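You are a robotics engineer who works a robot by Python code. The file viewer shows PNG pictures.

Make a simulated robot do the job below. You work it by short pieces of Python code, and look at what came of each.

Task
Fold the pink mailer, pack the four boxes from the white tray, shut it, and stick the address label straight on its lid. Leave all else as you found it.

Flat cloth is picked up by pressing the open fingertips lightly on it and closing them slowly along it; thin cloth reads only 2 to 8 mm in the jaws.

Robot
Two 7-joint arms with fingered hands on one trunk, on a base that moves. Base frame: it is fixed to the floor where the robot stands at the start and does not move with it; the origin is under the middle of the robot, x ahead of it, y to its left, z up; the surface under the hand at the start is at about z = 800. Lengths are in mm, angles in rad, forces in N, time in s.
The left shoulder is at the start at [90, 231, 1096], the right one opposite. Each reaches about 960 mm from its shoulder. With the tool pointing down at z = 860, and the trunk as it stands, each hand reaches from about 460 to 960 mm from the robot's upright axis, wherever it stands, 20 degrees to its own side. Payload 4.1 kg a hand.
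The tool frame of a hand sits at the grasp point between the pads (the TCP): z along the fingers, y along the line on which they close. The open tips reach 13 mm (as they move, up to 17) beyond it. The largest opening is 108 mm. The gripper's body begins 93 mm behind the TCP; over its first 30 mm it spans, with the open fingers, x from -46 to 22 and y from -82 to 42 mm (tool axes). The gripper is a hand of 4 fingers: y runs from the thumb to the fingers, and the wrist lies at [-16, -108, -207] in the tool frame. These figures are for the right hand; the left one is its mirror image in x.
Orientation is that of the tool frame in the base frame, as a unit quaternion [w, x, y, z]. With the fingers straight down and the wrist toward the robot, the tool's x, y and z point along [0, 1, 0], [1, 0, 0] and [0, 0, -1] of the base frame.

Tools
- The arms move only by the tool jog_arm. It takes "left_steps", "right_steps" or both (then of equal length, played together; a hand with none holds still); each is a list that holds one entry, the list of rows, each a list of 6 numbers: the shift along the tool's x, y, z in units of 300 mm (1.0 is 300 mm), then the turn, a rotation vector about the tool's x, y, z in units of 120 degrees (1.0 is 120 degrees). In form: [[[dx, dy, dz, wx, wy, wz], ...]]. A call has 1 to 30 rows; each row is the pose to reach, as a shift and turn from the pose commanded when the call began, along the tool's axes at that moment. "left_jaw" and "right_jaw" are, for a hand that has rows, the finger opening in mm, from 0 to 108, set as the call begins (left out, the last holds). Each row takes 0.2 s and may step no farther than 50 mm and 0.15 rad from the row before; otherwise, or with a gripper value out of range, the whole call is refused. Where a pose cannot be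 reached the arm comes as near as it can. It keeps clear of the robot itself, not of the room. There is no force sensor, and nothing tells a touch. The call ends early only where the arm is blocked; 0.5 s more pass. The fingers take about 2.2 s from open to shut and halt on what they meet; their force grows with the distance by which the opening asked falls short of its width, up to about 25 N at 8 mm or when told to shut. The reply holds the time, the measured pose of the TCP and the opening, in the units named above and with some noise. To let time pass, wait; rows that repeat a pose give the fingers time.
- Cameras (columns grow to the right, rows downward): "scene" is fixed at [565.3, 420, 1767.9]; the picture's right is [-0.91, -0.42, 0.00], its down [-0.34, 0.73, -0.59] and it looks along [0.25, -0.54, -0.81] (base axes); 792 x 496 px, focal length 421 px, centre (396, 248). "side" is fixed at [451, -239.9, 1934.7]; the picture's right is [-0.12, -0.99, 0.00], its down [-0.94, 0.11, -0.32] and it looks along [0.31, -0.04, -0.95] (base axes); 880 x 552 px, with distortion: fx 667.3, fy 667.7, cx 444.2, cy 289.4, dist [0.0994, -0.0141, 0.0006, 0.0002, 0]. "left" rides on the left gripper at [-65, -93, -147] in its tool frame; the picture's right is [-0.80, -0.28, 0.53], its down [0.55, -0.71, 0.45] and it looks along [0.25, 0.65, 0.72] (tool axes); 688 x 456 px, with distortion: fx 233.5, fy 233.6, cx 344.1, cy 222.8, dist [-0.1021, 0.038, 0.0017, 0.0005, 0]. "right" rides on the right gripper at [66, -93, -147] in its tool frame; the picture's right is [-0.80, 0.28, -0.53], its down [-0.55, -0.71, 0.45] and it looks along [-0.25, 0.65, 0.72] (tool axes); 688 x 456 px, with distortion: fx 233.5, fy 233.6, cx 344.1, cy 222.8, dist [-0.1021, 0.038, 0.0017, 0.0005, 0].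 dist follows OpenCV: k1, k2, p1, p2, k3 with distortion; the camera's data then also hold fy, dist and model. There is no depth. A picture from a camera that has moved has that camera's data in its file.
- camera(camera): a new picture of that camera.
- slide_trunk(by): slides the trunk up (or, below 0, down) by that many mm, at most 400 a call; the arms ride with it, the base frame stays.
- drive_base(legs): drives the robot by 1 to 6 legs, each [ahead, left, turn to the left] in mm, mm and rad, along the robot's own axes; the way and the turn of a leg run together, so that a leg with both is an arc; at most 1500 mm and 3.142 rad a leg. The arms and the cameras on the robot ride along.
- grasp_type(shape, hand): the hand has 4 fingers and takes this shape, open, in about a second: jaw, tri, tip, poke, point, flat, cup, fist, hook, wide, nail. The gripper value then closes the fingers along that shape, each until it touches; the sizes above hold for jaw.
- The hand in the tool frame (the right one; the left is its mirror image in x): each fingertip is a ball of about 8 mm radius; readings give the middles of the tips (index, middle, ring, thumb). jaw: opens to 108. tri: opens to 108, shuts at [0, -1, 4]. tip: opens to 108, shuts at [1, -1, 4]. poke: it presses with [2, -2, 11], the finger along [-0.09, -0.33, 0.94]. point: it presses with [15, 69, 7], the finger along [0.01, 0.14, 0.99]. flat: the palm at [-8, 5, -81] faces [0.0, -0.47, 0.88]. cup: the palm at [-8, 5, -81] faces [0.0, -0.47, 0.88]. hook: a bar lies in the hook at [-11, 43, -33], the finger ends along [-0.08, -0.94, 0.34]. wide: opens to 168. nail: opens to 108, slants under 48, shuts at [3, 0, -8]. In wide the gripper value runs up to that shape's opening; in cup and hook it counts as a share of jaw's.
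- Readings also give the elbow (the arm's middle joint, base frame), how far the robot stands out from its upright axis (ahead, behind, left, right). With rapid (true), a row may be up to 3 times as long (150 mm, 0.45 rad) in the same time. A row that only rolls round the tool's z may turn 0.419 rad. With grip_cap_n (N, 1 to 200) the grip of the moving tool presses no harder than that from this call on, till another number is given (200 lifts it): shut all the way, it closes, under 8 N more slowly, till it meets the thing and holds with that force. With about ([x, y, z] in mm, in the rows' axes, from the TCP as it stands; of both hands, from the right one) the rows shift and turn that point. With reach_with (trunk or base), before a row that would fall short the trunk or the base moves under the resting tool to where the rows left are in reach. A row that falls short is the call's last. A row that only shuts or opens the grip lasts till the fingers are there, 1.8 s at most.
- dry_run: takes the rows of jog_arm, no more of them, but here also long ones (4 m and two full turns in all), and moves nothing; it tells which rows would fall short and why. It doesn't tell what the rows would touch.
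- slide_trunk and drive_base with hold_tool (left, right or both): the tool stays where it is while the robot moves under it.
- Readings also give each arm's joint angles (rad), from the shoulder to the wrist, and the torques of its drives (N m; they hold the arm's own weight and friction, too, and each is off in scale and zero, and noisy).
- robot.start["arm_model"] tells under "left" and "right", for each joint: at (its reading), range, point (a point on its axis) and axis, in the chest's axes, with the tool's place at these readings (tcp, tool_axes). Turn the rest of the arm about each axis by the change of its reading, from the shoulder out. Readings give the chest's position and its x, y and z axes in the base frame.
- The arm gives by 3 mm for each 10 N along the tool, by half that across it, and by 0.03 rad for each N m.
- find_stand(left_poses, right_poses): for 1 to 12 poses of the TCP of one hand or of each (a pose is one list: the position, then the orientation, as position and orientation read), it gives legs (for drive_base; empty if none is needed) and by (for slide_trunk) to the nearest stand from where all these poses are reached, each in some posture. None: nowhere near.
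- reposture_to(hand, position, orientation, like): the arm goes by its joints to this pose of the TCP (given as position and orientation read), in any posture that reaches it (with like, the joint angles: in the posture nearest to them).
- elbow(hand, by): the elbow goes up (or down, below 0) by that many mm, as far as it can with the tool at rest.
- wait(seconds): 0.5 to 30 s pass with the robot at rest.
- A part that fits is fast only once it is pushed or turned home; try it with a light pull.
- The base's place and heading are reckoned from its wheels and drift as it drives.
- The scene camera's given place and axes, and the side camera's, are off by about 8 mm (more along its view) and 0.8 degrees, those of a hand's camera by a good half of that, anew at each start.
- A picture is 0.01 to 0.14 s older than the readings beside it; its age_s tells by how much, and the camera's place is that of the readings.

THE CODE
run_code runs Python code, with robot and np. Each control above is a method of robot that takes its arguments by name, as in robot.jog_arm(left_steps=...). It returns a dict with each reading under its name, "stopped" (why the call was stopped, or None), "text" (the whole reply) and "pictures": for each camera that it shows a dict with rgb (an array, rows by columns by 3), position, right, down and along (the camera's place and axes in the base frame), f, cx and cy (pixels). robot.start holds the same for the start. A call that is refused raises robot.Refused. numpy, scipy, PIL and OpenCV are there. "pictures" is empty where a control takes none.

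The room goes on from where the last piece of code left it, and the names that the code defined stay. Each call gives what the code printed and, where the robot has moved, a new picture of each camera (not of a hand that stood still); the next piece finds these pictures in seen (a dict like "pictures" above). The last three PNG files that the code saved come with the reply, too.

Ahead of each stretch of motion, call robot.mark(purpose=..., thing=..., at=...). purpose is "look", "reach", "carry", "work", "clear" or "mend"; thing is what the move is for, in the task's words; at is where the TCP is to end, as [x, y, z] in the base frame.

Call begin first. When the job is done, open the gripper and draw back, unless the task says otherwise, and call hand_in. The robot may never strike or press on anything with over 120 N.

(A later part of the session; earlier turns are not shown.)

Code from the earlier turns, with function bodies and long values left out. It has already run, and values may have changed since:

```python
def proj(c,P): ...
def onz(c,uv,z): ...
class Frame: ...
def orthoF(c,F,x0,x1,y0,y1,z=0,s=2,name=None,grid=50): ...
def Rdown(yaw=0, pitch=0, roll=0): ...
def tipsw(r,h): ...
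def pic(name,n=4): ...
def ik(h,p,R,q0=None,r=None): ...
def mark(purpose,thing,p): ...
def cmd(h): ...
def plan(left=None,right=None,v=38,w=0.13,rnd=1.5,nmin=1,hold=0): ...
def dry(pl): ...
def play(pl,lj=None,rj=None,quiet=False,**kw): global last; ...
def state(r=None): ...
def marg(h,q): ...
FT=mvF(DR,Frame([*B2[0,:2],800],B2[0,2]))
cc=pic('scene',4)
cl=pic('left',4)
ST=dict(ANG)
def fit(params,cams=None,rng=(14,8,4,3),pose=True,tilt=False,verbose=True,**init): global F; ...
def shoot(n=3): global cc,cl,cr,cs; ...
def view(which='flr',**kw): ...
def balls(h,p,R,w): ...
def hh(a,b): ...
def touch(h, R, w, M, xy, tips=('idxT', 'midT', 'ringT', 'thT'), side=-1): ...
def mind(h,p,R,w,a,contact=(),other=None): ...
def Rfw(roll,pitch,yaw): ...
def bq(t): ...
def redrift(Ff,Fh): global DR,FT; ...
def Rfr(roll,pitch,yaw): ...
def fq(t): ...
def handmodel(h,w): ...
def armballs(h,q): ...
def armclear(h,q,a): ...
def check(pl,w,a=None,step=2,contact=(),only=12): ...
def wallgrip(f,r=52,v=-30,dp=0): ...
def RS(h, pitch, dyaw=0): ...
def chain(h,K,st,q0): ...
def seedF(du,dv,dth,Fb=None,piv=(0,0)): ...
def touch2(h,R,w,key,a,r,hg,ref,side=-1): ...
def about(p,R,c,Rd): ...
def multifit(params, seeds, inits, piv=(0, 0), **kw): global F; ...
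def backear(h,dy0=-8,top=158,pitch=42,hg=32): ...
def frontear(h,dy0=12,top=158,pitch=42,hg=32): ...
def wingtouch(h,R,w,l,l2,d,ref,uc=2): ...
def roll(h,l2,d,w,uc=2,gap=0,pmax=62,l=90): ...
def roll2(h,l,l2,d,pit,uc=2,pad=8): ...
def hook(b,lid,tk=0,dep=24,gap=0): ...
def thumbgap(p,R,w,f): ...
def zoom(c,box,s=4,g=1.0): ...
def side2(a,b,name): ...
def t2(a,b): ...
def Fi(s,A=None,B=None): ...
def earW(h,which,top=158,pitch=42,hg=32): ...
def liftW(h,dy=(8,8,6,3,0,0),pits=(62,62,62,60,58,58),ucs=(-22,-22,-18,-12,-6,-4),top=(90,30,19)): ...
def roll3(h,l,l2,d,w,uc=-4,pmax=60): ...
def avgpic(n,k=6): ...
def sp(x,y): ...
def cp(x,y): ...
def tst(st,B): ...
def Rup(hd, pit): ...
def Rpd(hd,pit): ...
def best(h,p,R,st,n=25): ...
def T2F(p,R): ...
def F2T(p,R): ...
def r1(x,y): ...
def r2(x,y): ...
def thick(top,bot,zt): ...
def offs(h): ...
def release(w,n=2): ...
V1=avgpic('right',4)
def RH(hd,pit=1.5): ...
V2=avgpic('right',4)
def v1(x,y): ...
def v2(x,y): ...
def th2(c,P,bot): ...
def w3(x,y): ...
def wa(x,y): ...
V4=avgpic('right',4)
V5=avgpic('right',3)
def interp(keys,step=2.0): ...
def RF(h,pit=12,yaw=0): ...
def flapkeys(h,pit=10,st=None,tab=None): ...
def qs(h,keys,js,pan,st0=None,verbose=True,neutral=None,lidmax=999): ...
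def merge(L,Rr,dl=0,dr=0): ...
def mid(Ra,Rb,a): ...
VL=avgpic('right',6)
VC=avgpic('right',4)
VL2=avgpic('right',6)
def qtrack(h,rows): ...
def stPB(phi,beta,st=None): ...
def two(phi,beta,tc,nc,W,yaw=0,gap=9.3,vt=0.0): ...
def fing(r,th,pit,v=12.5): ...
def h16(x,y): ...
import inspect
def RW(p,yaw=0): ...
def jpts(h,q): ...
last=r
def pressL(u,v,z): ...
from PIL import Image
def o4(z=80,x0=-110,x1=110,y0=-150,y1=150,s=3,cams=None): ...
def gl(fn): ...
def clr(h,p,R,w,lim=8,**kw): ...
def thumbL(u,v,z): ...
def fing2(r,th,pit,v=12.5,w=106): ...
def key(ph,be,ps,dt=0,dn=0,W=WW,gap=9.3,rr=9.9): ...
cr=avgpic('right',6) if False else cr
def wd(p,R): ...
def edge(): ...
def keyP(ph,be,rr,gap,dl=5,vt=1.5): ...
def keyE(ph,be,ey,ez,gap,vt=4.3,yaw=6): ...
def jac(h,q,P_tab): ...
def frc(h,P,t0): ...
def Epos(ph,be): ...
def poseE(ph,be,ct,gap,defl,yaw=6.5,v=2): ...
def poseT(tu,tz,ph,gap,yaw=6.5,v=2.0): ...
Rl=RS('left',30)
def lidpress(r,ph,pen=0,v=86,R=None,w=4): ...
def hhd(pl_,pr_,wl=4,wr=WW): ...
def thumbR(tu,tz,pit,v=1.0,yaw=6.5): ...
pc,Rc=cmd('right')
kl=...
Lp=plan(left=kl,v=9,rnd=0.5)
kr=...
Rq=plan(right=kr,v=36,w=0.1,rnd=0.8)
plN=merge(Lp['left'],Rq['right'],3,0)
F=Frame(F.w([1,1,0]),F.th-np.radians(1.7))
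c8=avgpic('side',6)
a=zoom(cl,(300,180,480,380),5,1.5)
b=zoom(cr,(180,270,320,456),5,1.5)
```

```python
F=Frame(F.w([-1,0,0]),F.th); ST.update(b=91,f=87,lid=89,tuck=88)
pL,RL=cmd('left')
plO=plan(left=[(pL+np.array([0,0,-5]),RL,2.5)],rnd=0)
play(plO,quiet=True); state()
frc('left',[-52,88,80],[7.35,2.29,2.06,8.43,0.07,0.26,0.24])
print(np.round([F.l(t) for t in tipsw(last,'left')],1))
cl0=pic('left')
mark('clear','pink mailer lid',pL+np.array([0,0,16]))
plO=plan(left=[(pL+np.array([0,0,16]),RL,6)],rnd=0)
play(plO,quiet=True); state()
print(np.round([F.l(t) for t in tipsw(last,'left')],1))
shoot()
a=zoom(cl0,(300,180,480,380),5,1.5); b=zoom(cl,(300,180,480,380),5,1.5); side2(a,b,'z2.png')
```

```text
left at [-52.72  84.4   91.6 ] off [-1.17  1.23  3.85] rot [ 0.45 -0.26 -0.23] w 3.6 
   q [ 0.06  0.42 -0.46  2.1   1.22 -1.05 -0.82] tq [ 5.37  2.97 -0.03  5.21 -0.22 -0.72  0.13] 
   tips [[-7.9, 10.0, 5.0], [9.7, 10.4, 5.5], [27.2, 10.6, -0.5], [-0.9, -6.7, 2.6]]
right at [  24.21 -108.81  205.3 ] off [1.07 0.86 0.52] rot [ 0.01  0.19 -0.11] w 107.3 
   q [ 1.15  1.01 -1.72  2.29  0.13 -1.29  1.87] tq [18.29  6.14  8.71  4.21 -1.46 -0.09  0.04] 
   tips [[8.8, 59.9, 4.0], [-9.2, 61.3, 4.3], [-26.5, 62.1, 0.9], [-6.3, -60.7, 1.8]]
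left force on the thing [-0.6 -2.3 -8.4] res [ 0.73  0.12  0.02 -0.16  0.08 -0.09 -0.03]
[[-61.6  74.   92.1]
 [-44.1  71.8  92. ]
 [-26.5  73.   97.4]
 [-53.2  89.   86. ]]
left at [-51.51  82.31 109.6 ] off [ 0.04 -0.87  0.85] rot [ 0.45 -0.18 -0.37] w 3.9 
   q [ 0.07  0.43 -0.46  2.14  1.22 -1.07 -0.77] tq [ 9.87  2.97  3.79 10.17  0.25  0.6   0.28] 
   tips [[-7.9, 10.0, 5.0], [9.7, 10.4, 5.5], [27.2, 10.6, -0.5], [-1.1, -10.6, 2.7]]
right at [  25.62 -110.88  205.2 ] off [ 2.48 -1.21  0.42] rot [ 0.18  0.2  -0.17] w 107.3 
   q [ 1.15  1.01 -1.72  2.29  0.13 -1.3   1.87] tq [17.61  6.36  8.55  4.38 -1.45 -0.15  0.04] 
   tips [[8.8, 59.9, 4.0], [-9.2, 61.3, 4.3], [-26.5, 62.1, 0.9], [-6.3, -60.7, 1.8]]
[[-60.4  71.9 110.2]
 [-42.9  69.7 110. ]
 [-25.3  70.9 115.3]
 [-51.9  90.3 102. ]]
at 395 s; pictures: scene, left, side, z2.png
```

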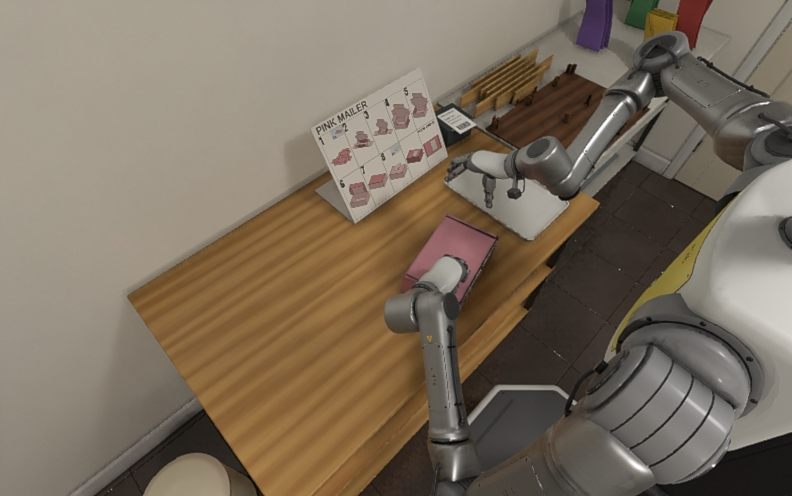

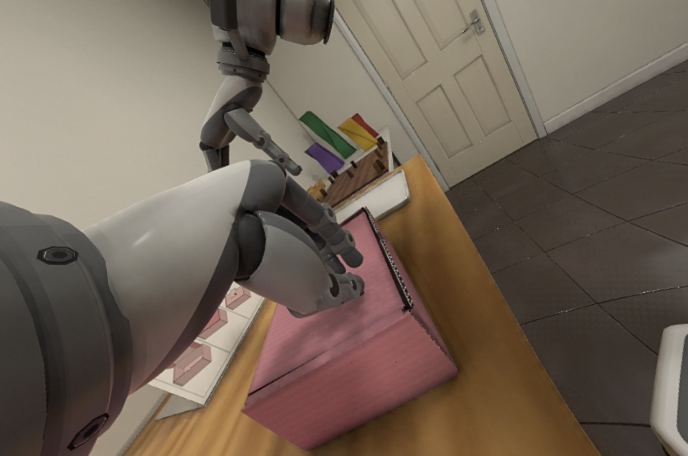

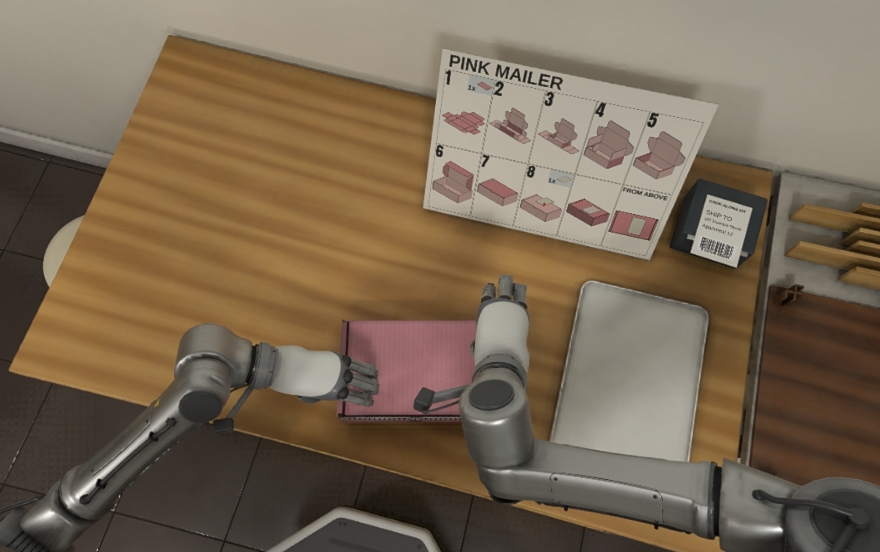

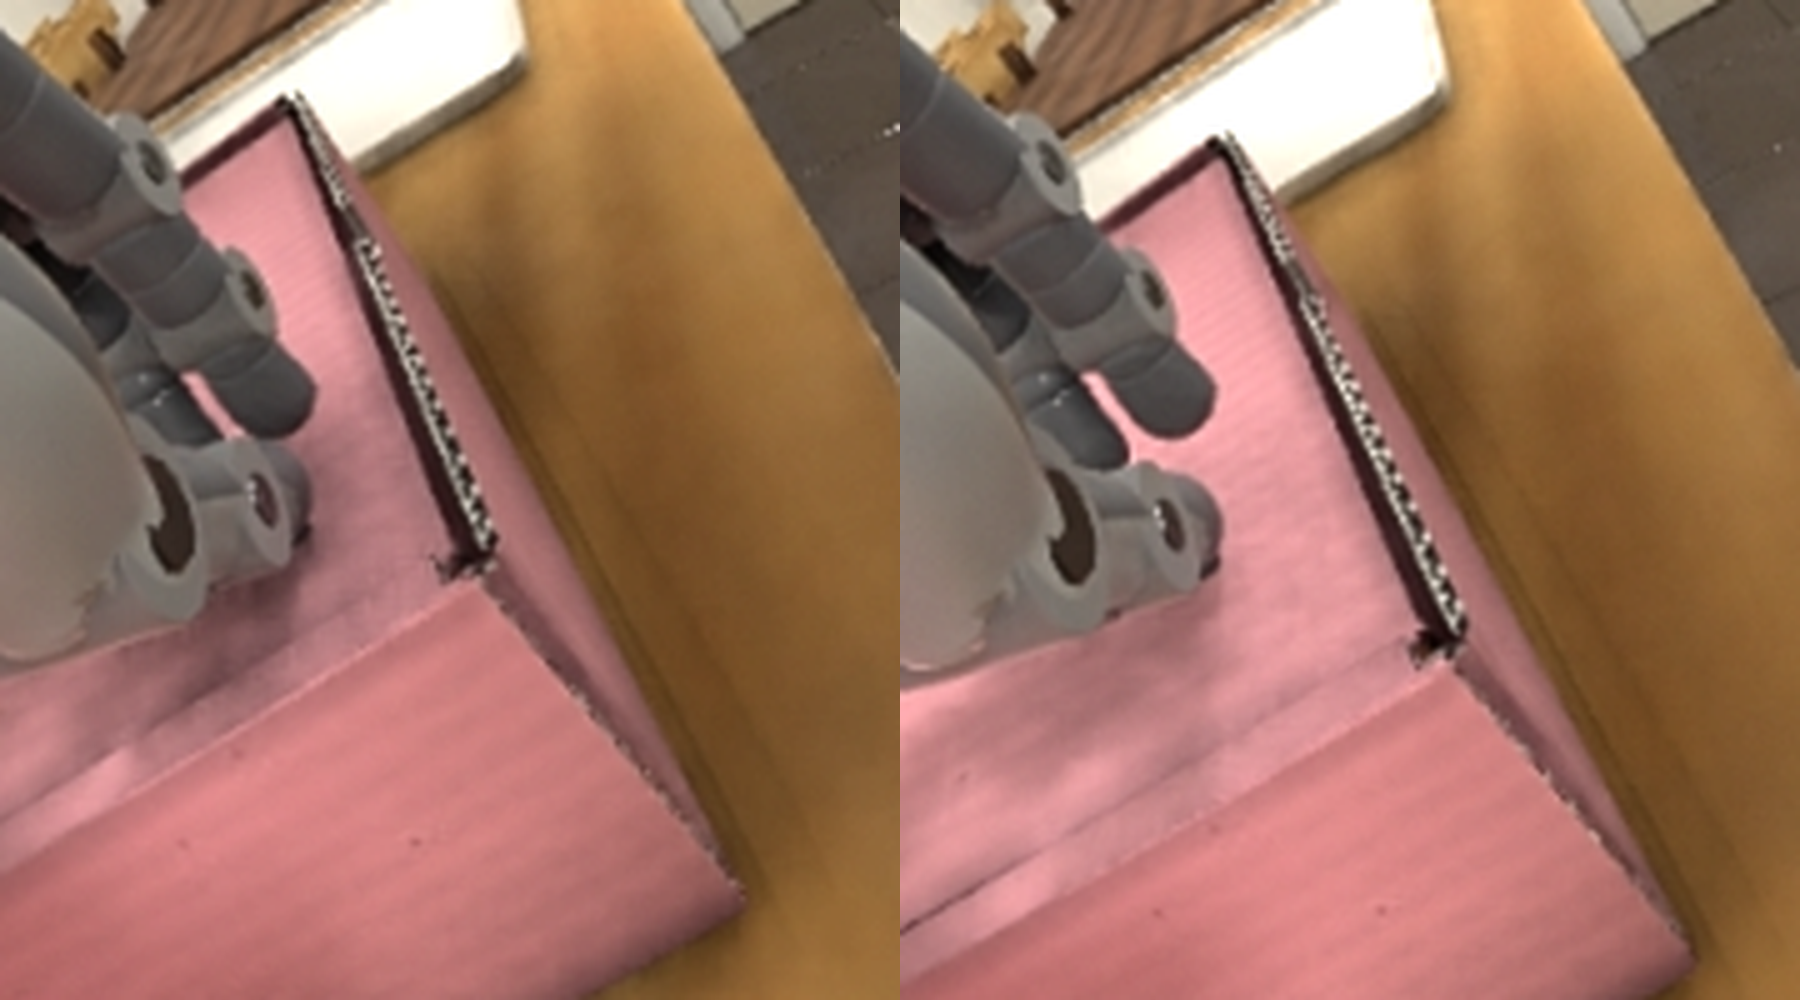

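```python
for n in ['VC','V4','V5','VL','VL2','V1','V2']:
    v_=globals().get(n); print(n,type(v_), v_['rgb'].shape if isinstance(v_,dict) and 'rgb' in v_ else None)
def grid_(cs_,name,s=1.3,cols=2):
    ims=[Image.fromarray(np.clip(c['rgb'],0,255).astype(np.uint8)).resize((int(c['rgb'].shape[1]*s),int(c['rgb'].shape[0]*s)),Image.LANCZOS) for c in cs_]
    w_=max(i.width for i in ims); h_=max(i.height for i in ims); rows=(len(ims)+cols-1)//cols
    G=Image.new('RGB',(w_*cols,h_*rows))
    for k,i in enumerate(ims): G.paste(i,((k%cols)*w_,(k//cols)*h_))
    G.save(name)
grid_([VL,VL2,V1,V2],'z1.png'); grid_([VC,V4,V5],'z2.png')
c8=avgpic('side',8); s8=avgpic('scene',8)
a=zoom(c8,(600,160,790,290),6,1.2); b=zoom(s8,(410,90,490,170),9,1.2); side2(a,b,'z3.png')
```

```text
VC <class 'dict'> (456, 688, 3)
V4 <class 'dict'> (456, 688, 3)
V5 <class 'dict'> (456, 688, 3)
VL <class 'dict'> (456, 688, 3)
VL2 <class 'dict'> (456, 688, 3)
V1 <class 'dict'> (456, 688, 3)
V2 <class 'dict'> (456, 688, 3)
at 395 s; pictures: z1.png, z2.png, z3.png
```

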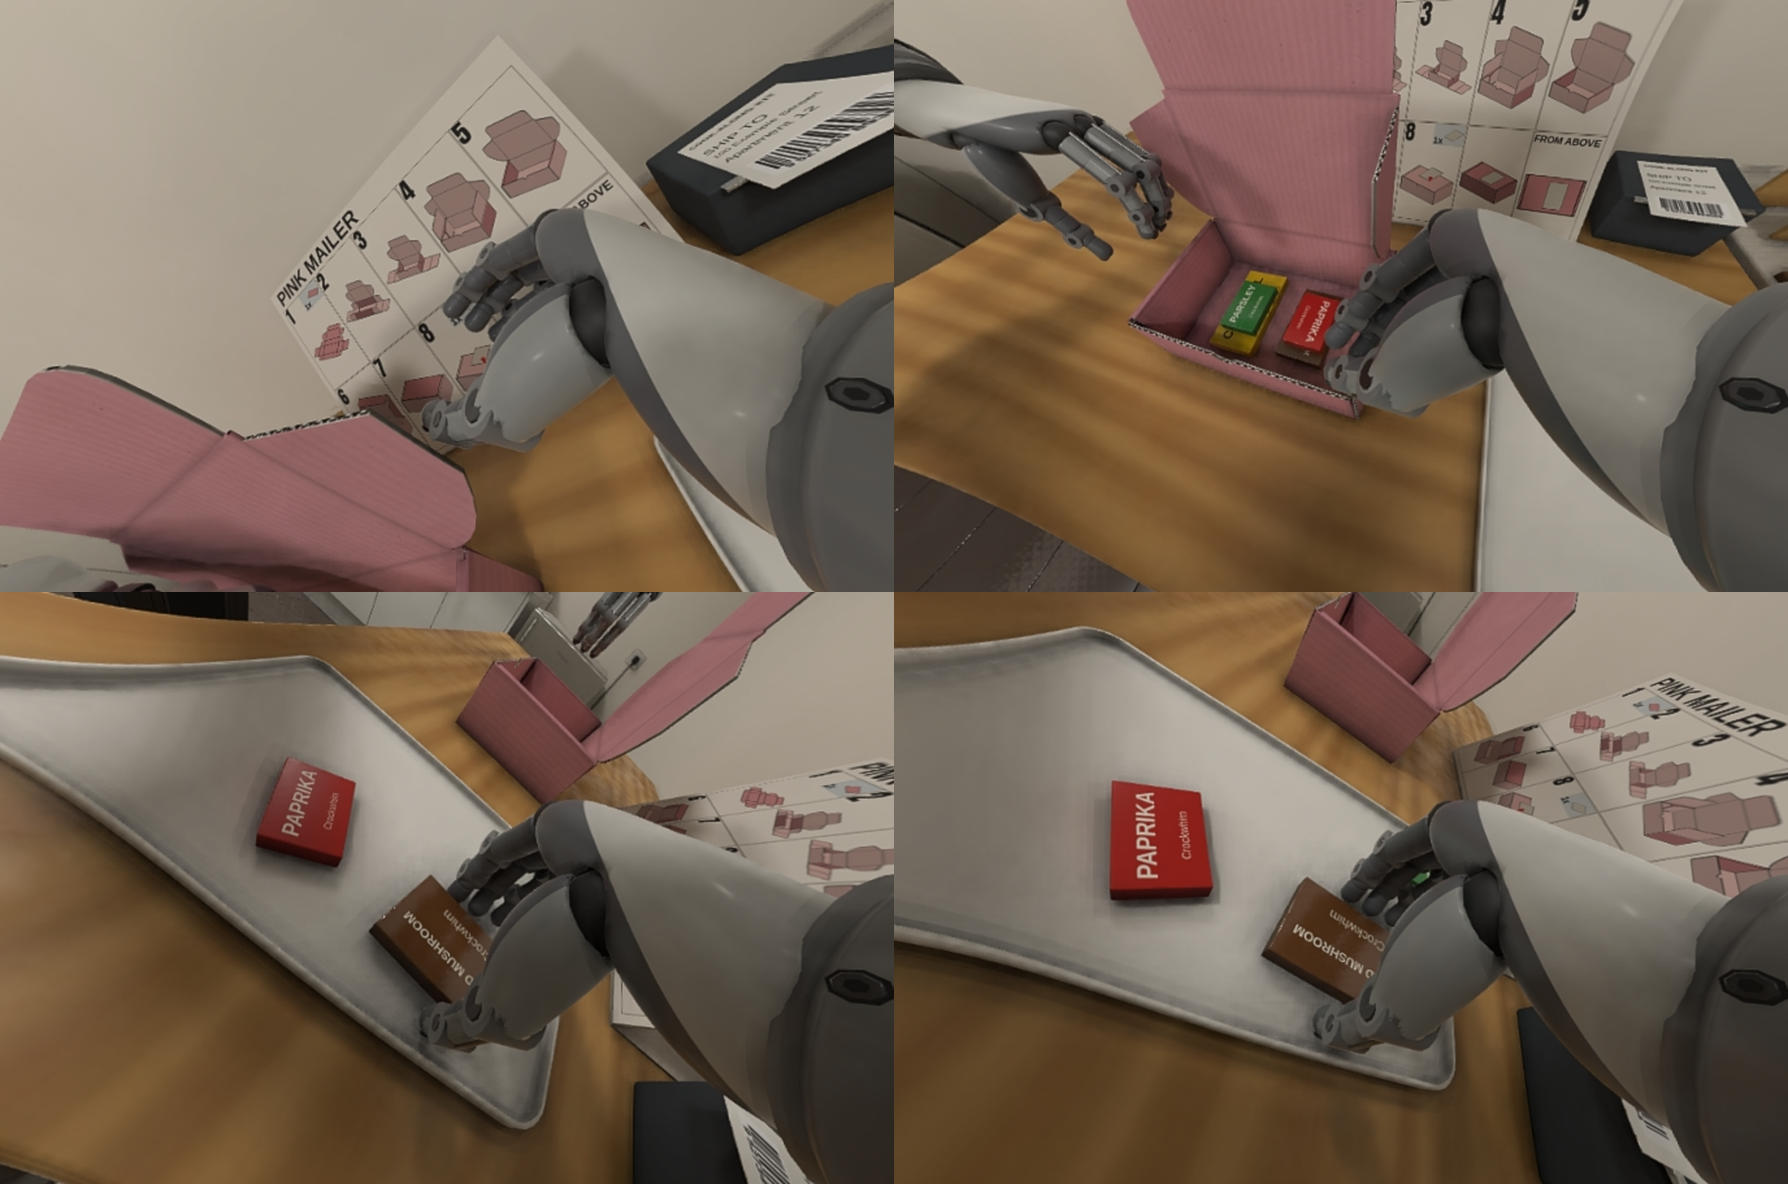

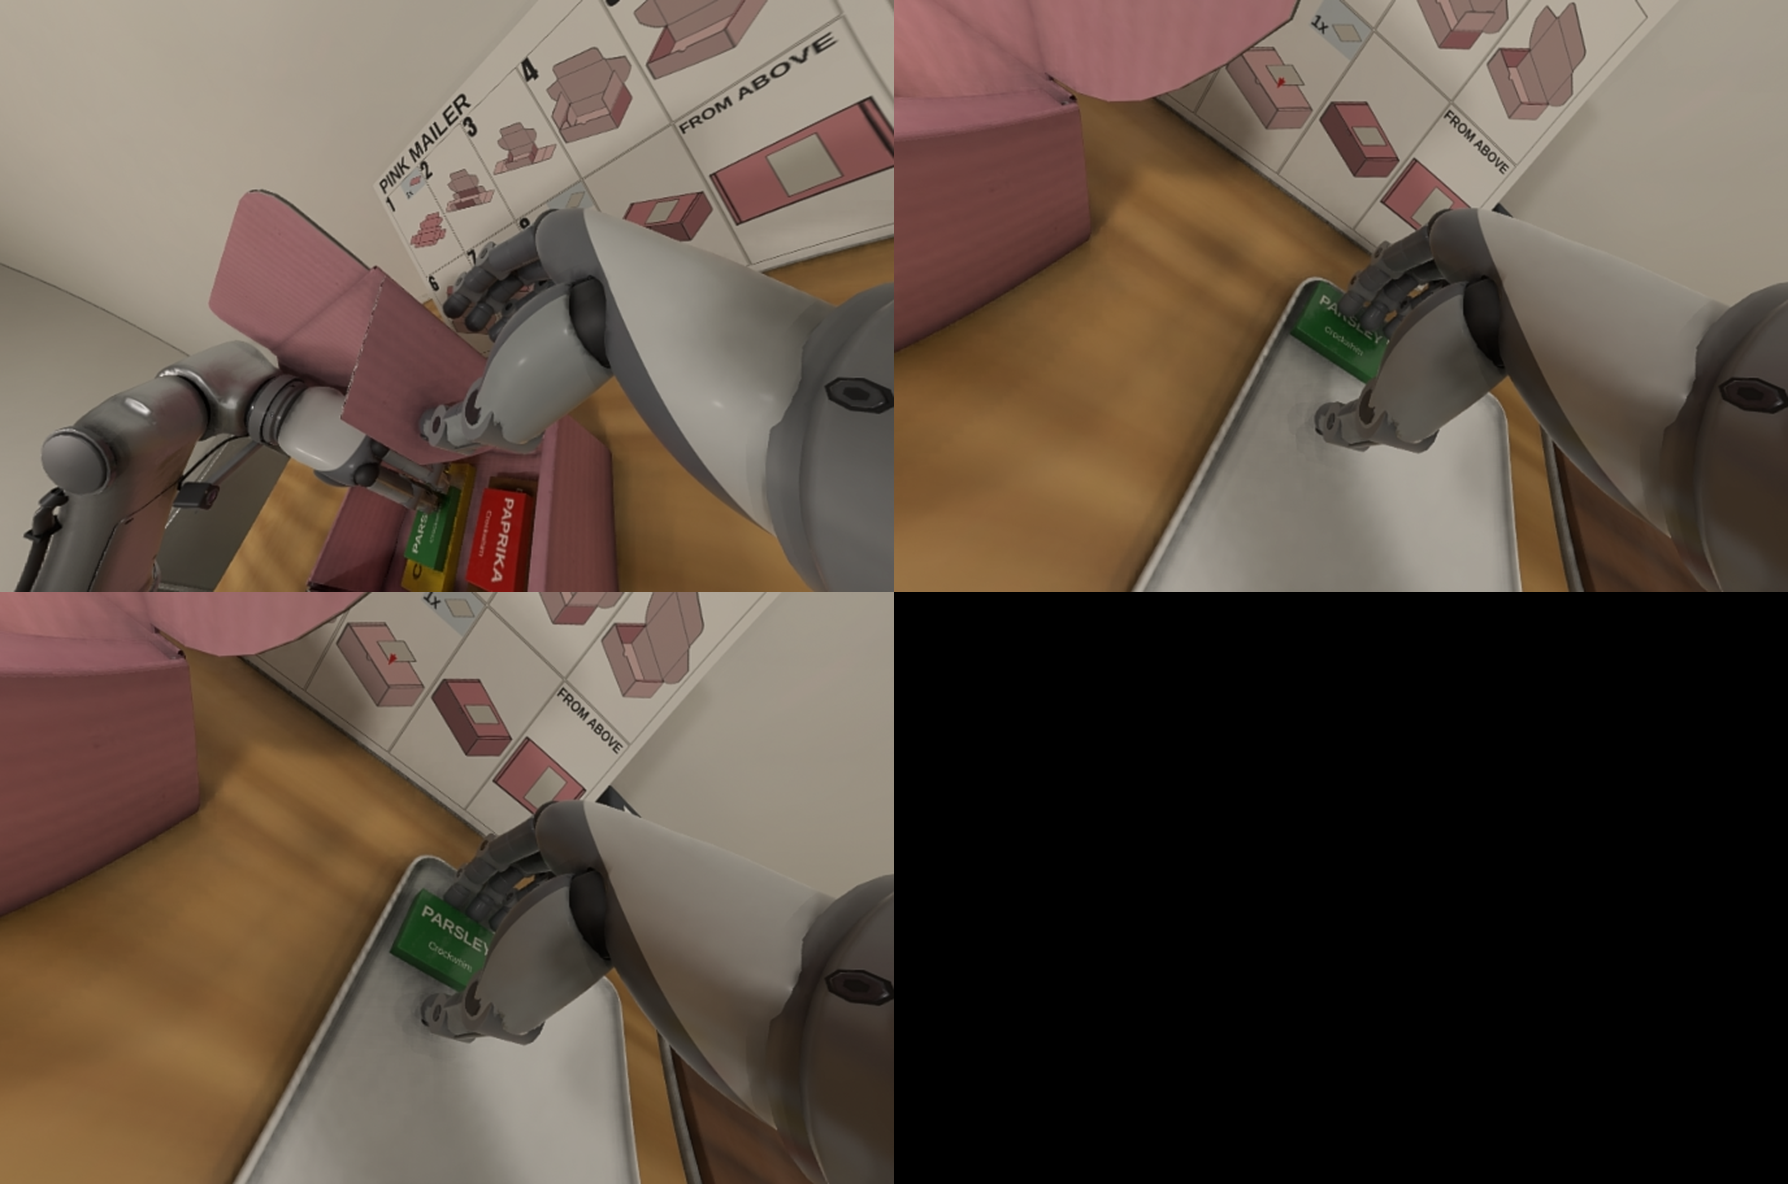

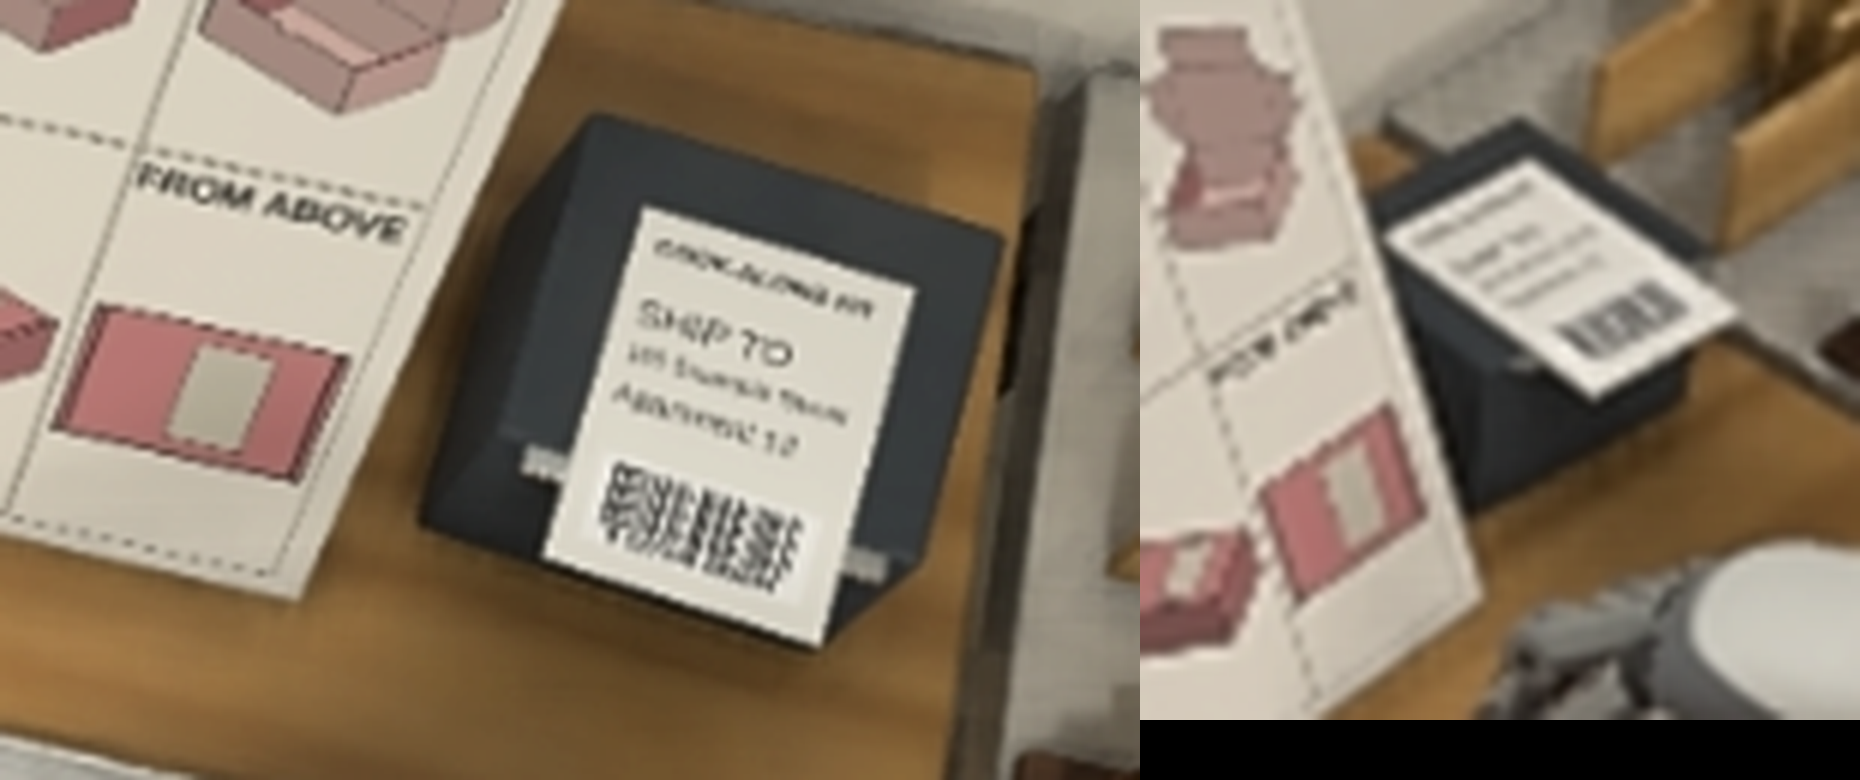

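```python
import cv2
def ray(c,uv):
    a=onz(c,uv,900.); return a
# card plane from the side + VC views
def cardview(c,org,ex,ey,w_,h_,s=10):
    xs=np.arange(0,w_,1/s); ys=np.arange(h_,0,-1/s); X,Y=np.meshgrid(xs,ys)
    Pw=org+X[...,None]*ex+Y[...,None]*ey
    uv=proj(c,Pw.reshape(-1,3)).reshape(len(ys),len(xs),2).astype(np.float32)
    return cv2.remap(np.clip(c['rgb'],0,255).astype(np.uint8),uv[...,0],uv[...,1],cv2.INTER_CUBIC)
b0=FT.w([272,-267,0]); b1=FT.w([277,-688,0]); ex=(b1-b0)/np.linalg.norm(b1-b0)
ey=FT.w([429,-480,255])-FT.w([274.5,-480,0]); ey-=ex*(ey@ex); ey/=np.linalg.norm(ey)
ims=[Image.fromarray(cardview(c,b0+ex*325+ey*25,ex,ey,95,85,9)) for c in (VC,c8,VL2,V5)]
side2(ims[0],ims[1],'z1.png'); side2(ims[2],ims[3],'z2.png')
ims=[Image.fromarray(cardview(c,b0+ex*165+ey*20,ex,ey,175,110,5)) for c in (V4,V5)]
side2(ims[0],ims[1],'z3.png')
```

```text
at 395 s; pictures: z1.png, z2.png, z3.png
```

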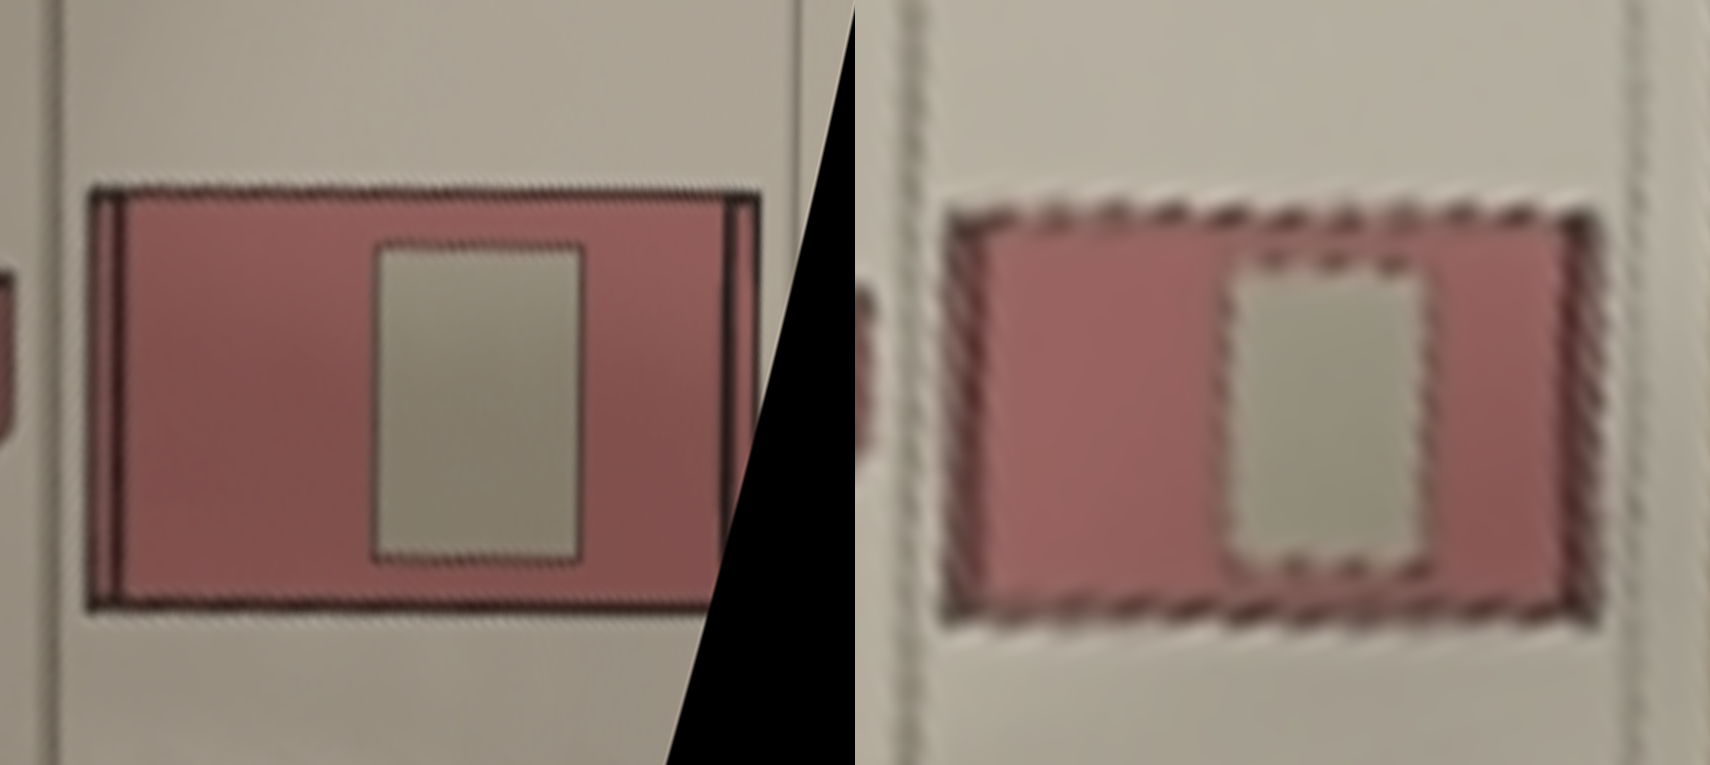

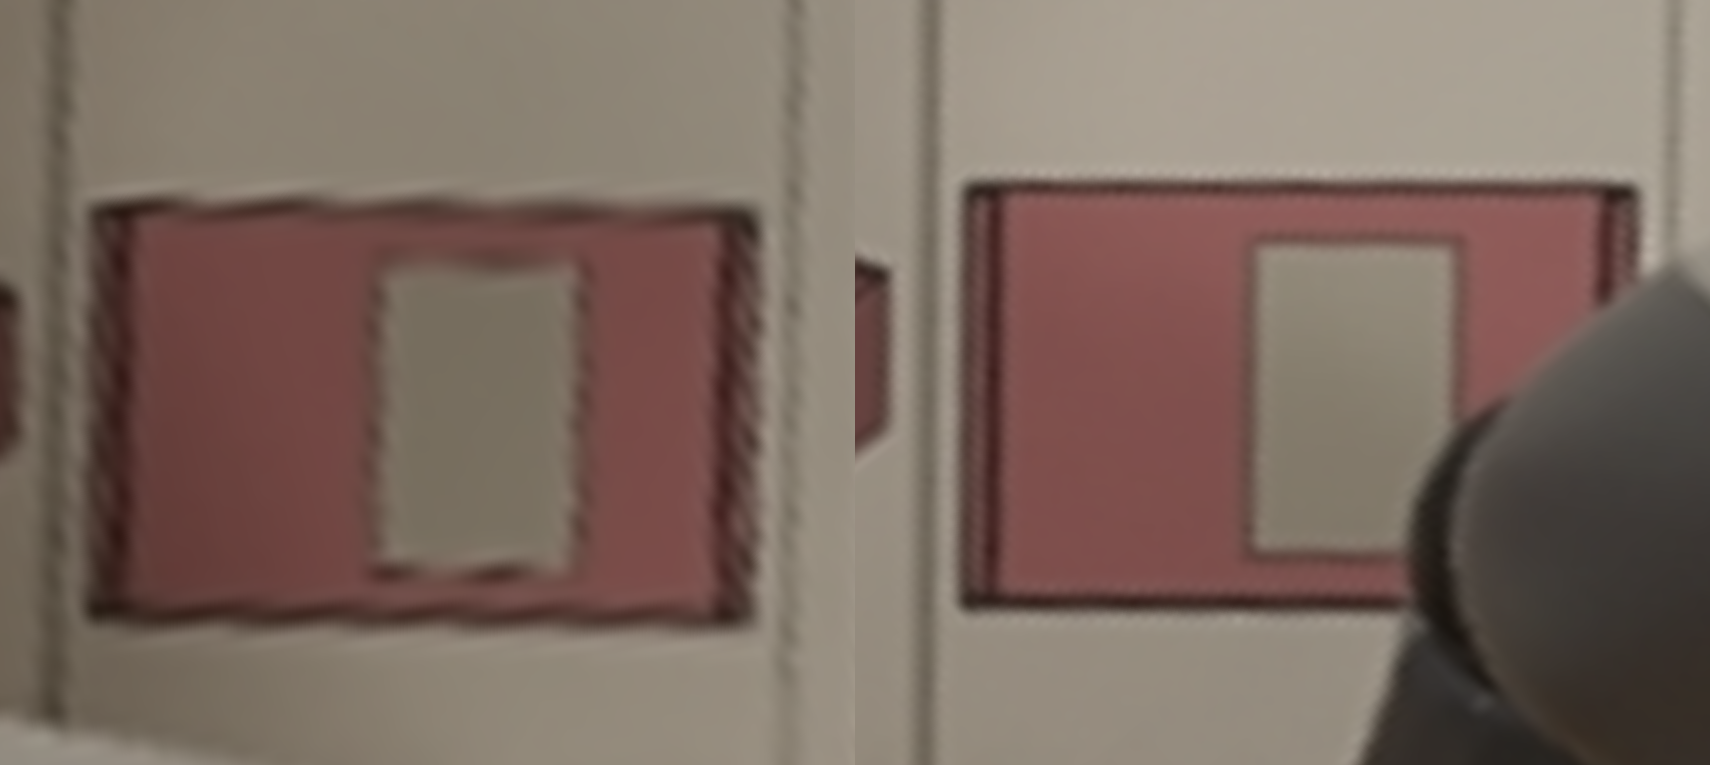

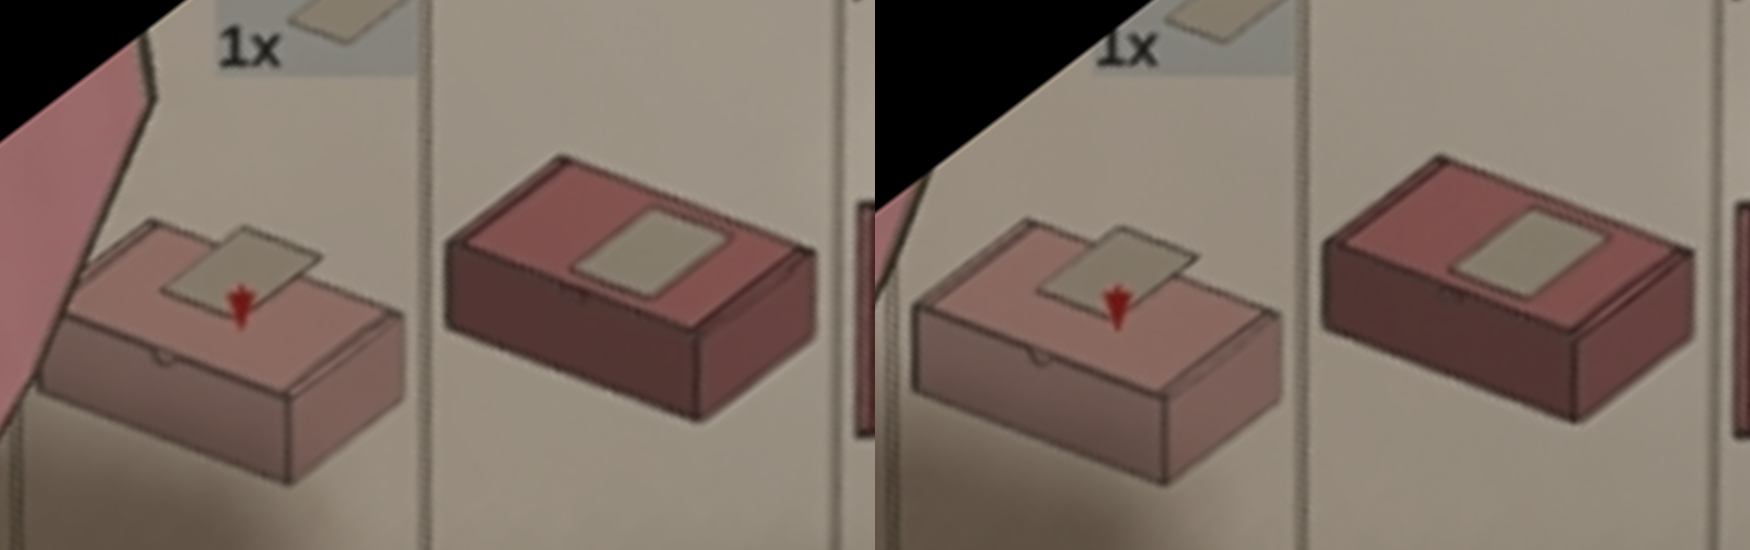

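```python
print(np.round(Rup(0,20),2))
print('box in table',np.round(FT.l(F.o),1),np.degrees(F.th-FT.th))
qR=np.array(last['right_joint angles'])
for dT in (0,-50,-100,-150):
    for pp in (0,6):
        pk,Rk=T2F(np.array([282,-775,72.-dT]),Rup(-5,pp)); q1,pe1,_=ik('right',pk,Rk,np.array([0.9,0.9,-1.3,1.2,0.1,-0.5,-1.6]))
        print('dT',dT,'pick',pp,np.round(q1,2),round(pe1),round(float(marg('right',q1)),2))
    for pp in (20,25):
        q2,pe2,_=ik('right',np.array([-52,-20,118.-dT]),Rup(0,pp),np.array([0.9,0.7,-1.6,2.1,0,-1.6,-1.3]))
        print('       place',pp,np.round(q2,2),round(pe2),round(float(marg('right',q2)),2))
B,rad,nm=balls('right',np.zeros(3),np.eye(3),2)
for b_,r__,n_ in zip(B,rad,nm):
    if n_[:3] in('mid','th3','thT','th2'): print(n_,np.round(b_,1),r__)
```

```text
[[ 0.   -0.34  0.94]
 [-1.    0.    0.  ]
 [-0.   -0.94 -0.34]]
box in table [ -32.2 -339.7    0. ] 15.02607939632046
dT 0 pick 0 [ 0.74  0.79 -1.29  0.83 -0.14 -0.2  -1.4 ] 0 0.33
dT 0 pick 6 [ 0.84  0.84 -1.49  0.93  0.27 -0.26 -1.61] 0 0.43
       place 20 [ 0.66  0.7  -1.56  2.29  0.05 -1.5  -1.61] 0 0.32
       place 25 [ 0.8   0.71 -1.64  2.32  0.22 -1.49 -1.52] 0 0.29
dT -50 pick 0 [ 0.79  0.92 -1.35  1.06  0.04 -0.31 -1.49] 0 0.56
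dT -50 pick 6 [ 0.89  0.95 -1.48  1.13  0.37 -0.36 -1.69] 0 0.63
       place 20 [ 0.85  0.73 -1.65  2.42  0.17 -1.57 -1.47] 0 0.19
       place 25 [ 0.98  0.75 -1.7   2.44  0.33 -1.53 -1.39] 0 0.17
dT -100 pick 0 [ 0.85  1.02 -1.38  1.22  0.17 -0.4  -1.57] 0 0.72
dT -100 pick 6 [ 0.95  1.04 -1.49  1.27  0.46 -0.43 -1.75] 0 0.77
       place 20 [ 1.06  0.77 -1.72  2.49  0.3  -1.6  -1.33] 17 0.12
       place 25 [ 1.18  0.79 -1.75  2.49  0.46 -1.52 -1.28] 20 0.12
dT -150 pick 0 [ 0.92  1.1  -1.4   1.35  0.29 -0.46 -1.65] 0 0.85
dT -150 pick 6 [ 1.03  1.12 -1.5   1.39  0.56 -0.5  -1.81] 0 0.89
       place 20 [ 1.26  0.82 -1.75  2.49  0.44 -1.58 -1.22] 59 0.12
       place 25 [ 1.36  0.83 -1.76  2.49  0.6  -1.49 -1.2 ] 58 0.12
mid1 [-10.   36.5 -89.5] 10.0
mid1 [-10.   37.2 -81.4] 9.833333333333334
mid1 [-10.   37.8 -73.4] 9.666666666666666
mid1 [-10.   38.5 -65.4] 9.5
mid1 [-10.   39.1 -57.3] 9.333333333333334
mid1 [-10.   39.8 -49.3] 9.166666666666666
mid1 [-10.   40.5 -41.2] 9.0
mid2 [-10.   40.5 -41.2] 9.0
mid2 [-10.   36.7 -34.1] 8.75
mid2 [-10.  33. -27.] 8.5
mid2 [-10.   29.2 -19.9] 8.25
mid2 [-10.   25.5 -12.8] 8.0
mid3 [-10.   25.5 -12.8] 8.0
mid3 [-10.   19.7  -6.9] 8.0
mid3 [-10.   13.9  -1. ] 8.0
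midT [-10.   9.   4.] 8.0
th2 [  0.  -27.4 -58. ] 12.0
th2 [  0.  -25.5 -49.8] 11.5
th2 [  0.  -23.6 -41.5] 11.0
th2 [  0.  -21.6 -33.2] 10.5
th2 [  0.  -19.7 -25. ] 10.0
th3 [  0.  -19.7 -25. ] 10.0
th3 [  0.3 -16.1 -15.2] 9.5
th3 [  0.6 -12.6  -5.4] 9.0
thT [ 0.8 -9.5  3. ] 11.0
at 395 s; pictures: none, as the robot has not moved
```

```python
state()
cs,cc,cl,cr=shoot()
import inspect
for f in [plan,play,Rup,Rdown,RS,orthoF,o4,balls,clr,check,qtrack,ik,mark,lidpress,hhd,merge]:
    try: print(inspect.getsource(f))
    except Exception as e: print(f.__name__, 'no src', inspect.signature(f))
view()
```

```text
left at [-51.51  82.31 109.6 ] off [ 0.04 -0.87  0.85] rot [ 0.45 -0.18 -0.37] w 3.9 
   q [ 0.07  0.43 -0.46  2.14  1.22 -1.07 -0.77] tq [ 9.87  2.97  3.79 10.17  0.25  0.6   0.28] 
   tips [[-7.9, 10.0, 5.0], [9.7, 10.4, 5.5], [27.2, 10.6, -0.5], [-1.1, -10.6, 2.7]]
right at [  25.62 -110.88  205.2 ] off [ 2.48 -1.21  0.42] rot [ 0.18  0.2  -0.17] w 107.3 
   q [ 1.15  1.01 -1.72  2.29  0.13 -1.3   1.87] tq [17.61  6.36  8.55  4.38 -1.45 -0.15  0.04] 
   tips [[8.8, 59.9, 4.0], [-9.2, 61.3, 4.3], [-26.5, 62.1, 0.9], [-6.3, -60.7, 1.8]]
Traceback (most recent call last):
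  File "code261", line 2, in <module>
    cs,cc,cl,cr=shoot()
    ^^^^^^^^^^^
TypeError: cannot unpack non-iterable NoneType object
at 395 s; pictures: none, as the robot has not moved
```

```python
shoot()
view()
```

```text
at 395 s; pictures: c1.png, c2.png, c3.png
```

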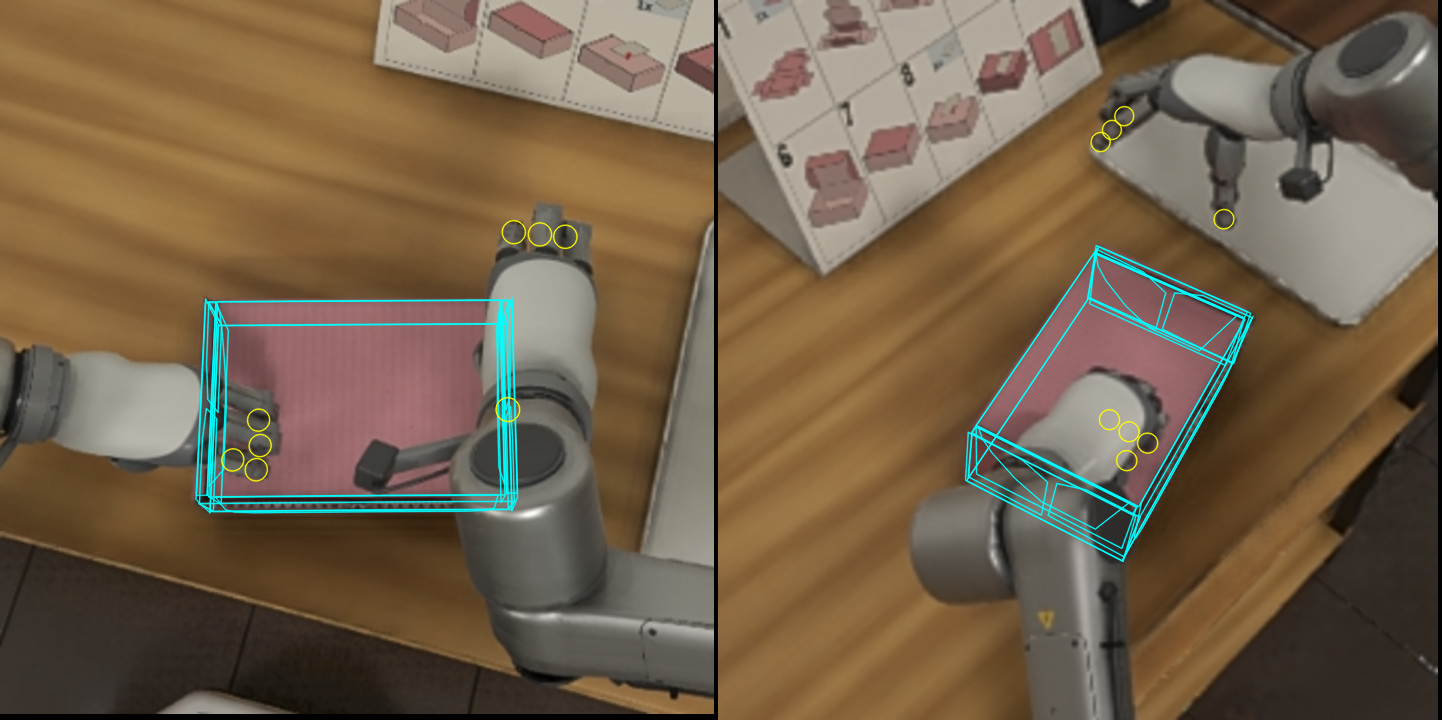

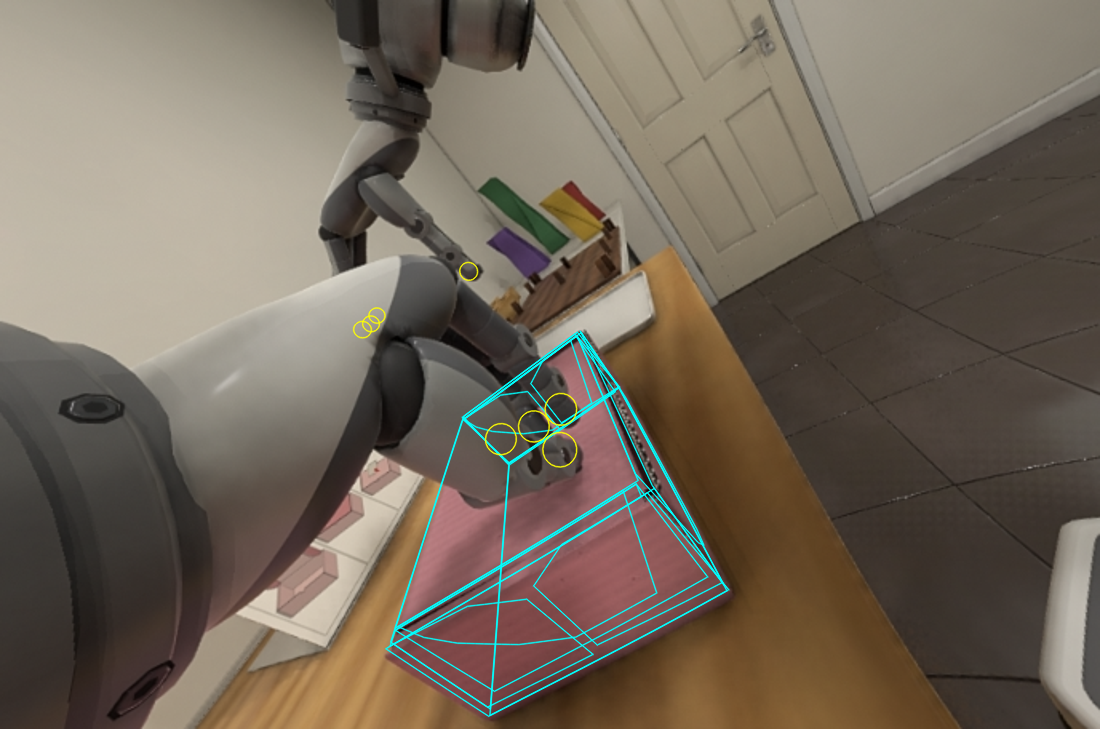

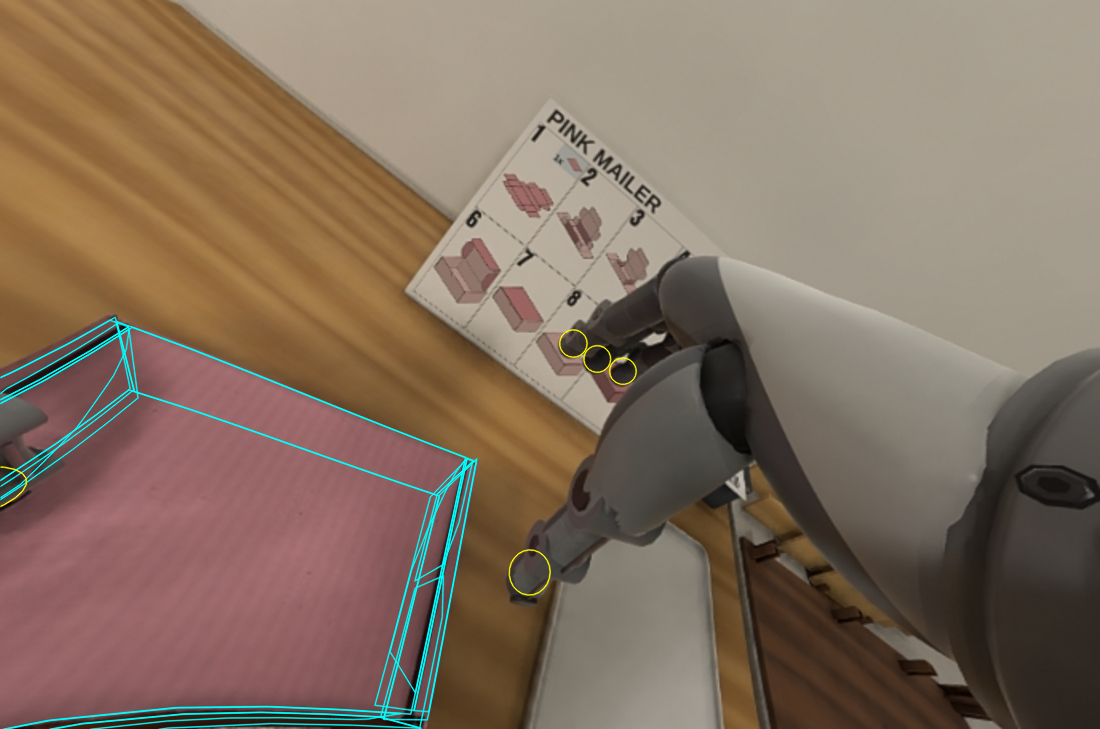

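```python
s8=avgpic('side',8); c8=avgpic('scene',8)
P=FT.w(np.array([[276,-737,72],[268,-812,72],[388,-746,72],[380,-821,72.]]))
us=proj(s8,P); uc=proj(c8,P); print(us,uc)
m=us.mean(0); a=zoom(s8,(int(m[0]-70),int(m[1]-80),int(m[0]+70),int(m[1]+60)),6)
m2=uc.mean(0); b=zoom(c8,(int(m2[0]-50),int(m2[1]-50),int(m2[0]+50),int(m2[1]+50)),8)
side2(a,b,'z1.png')
Image.fromarray(s8['rgb']).resize((1320,828),Image.LANCZOS).save('z2.png')
Image.fromarray(c8['rgb']).resize((1188,744),Image.LANCZOS).save('z3.png')
```

```text
[[691.21 252.06]
 [736.64 266.91]
 [706.42 194.7 ]
 [750.8  208.5 ]] [[459.98 132.84]
 [476.26 123.99]
 [436.68 116.31]
 [452.84 108.09]]
at 395 s; pictures: z1.png, z2.png, z3.png
```

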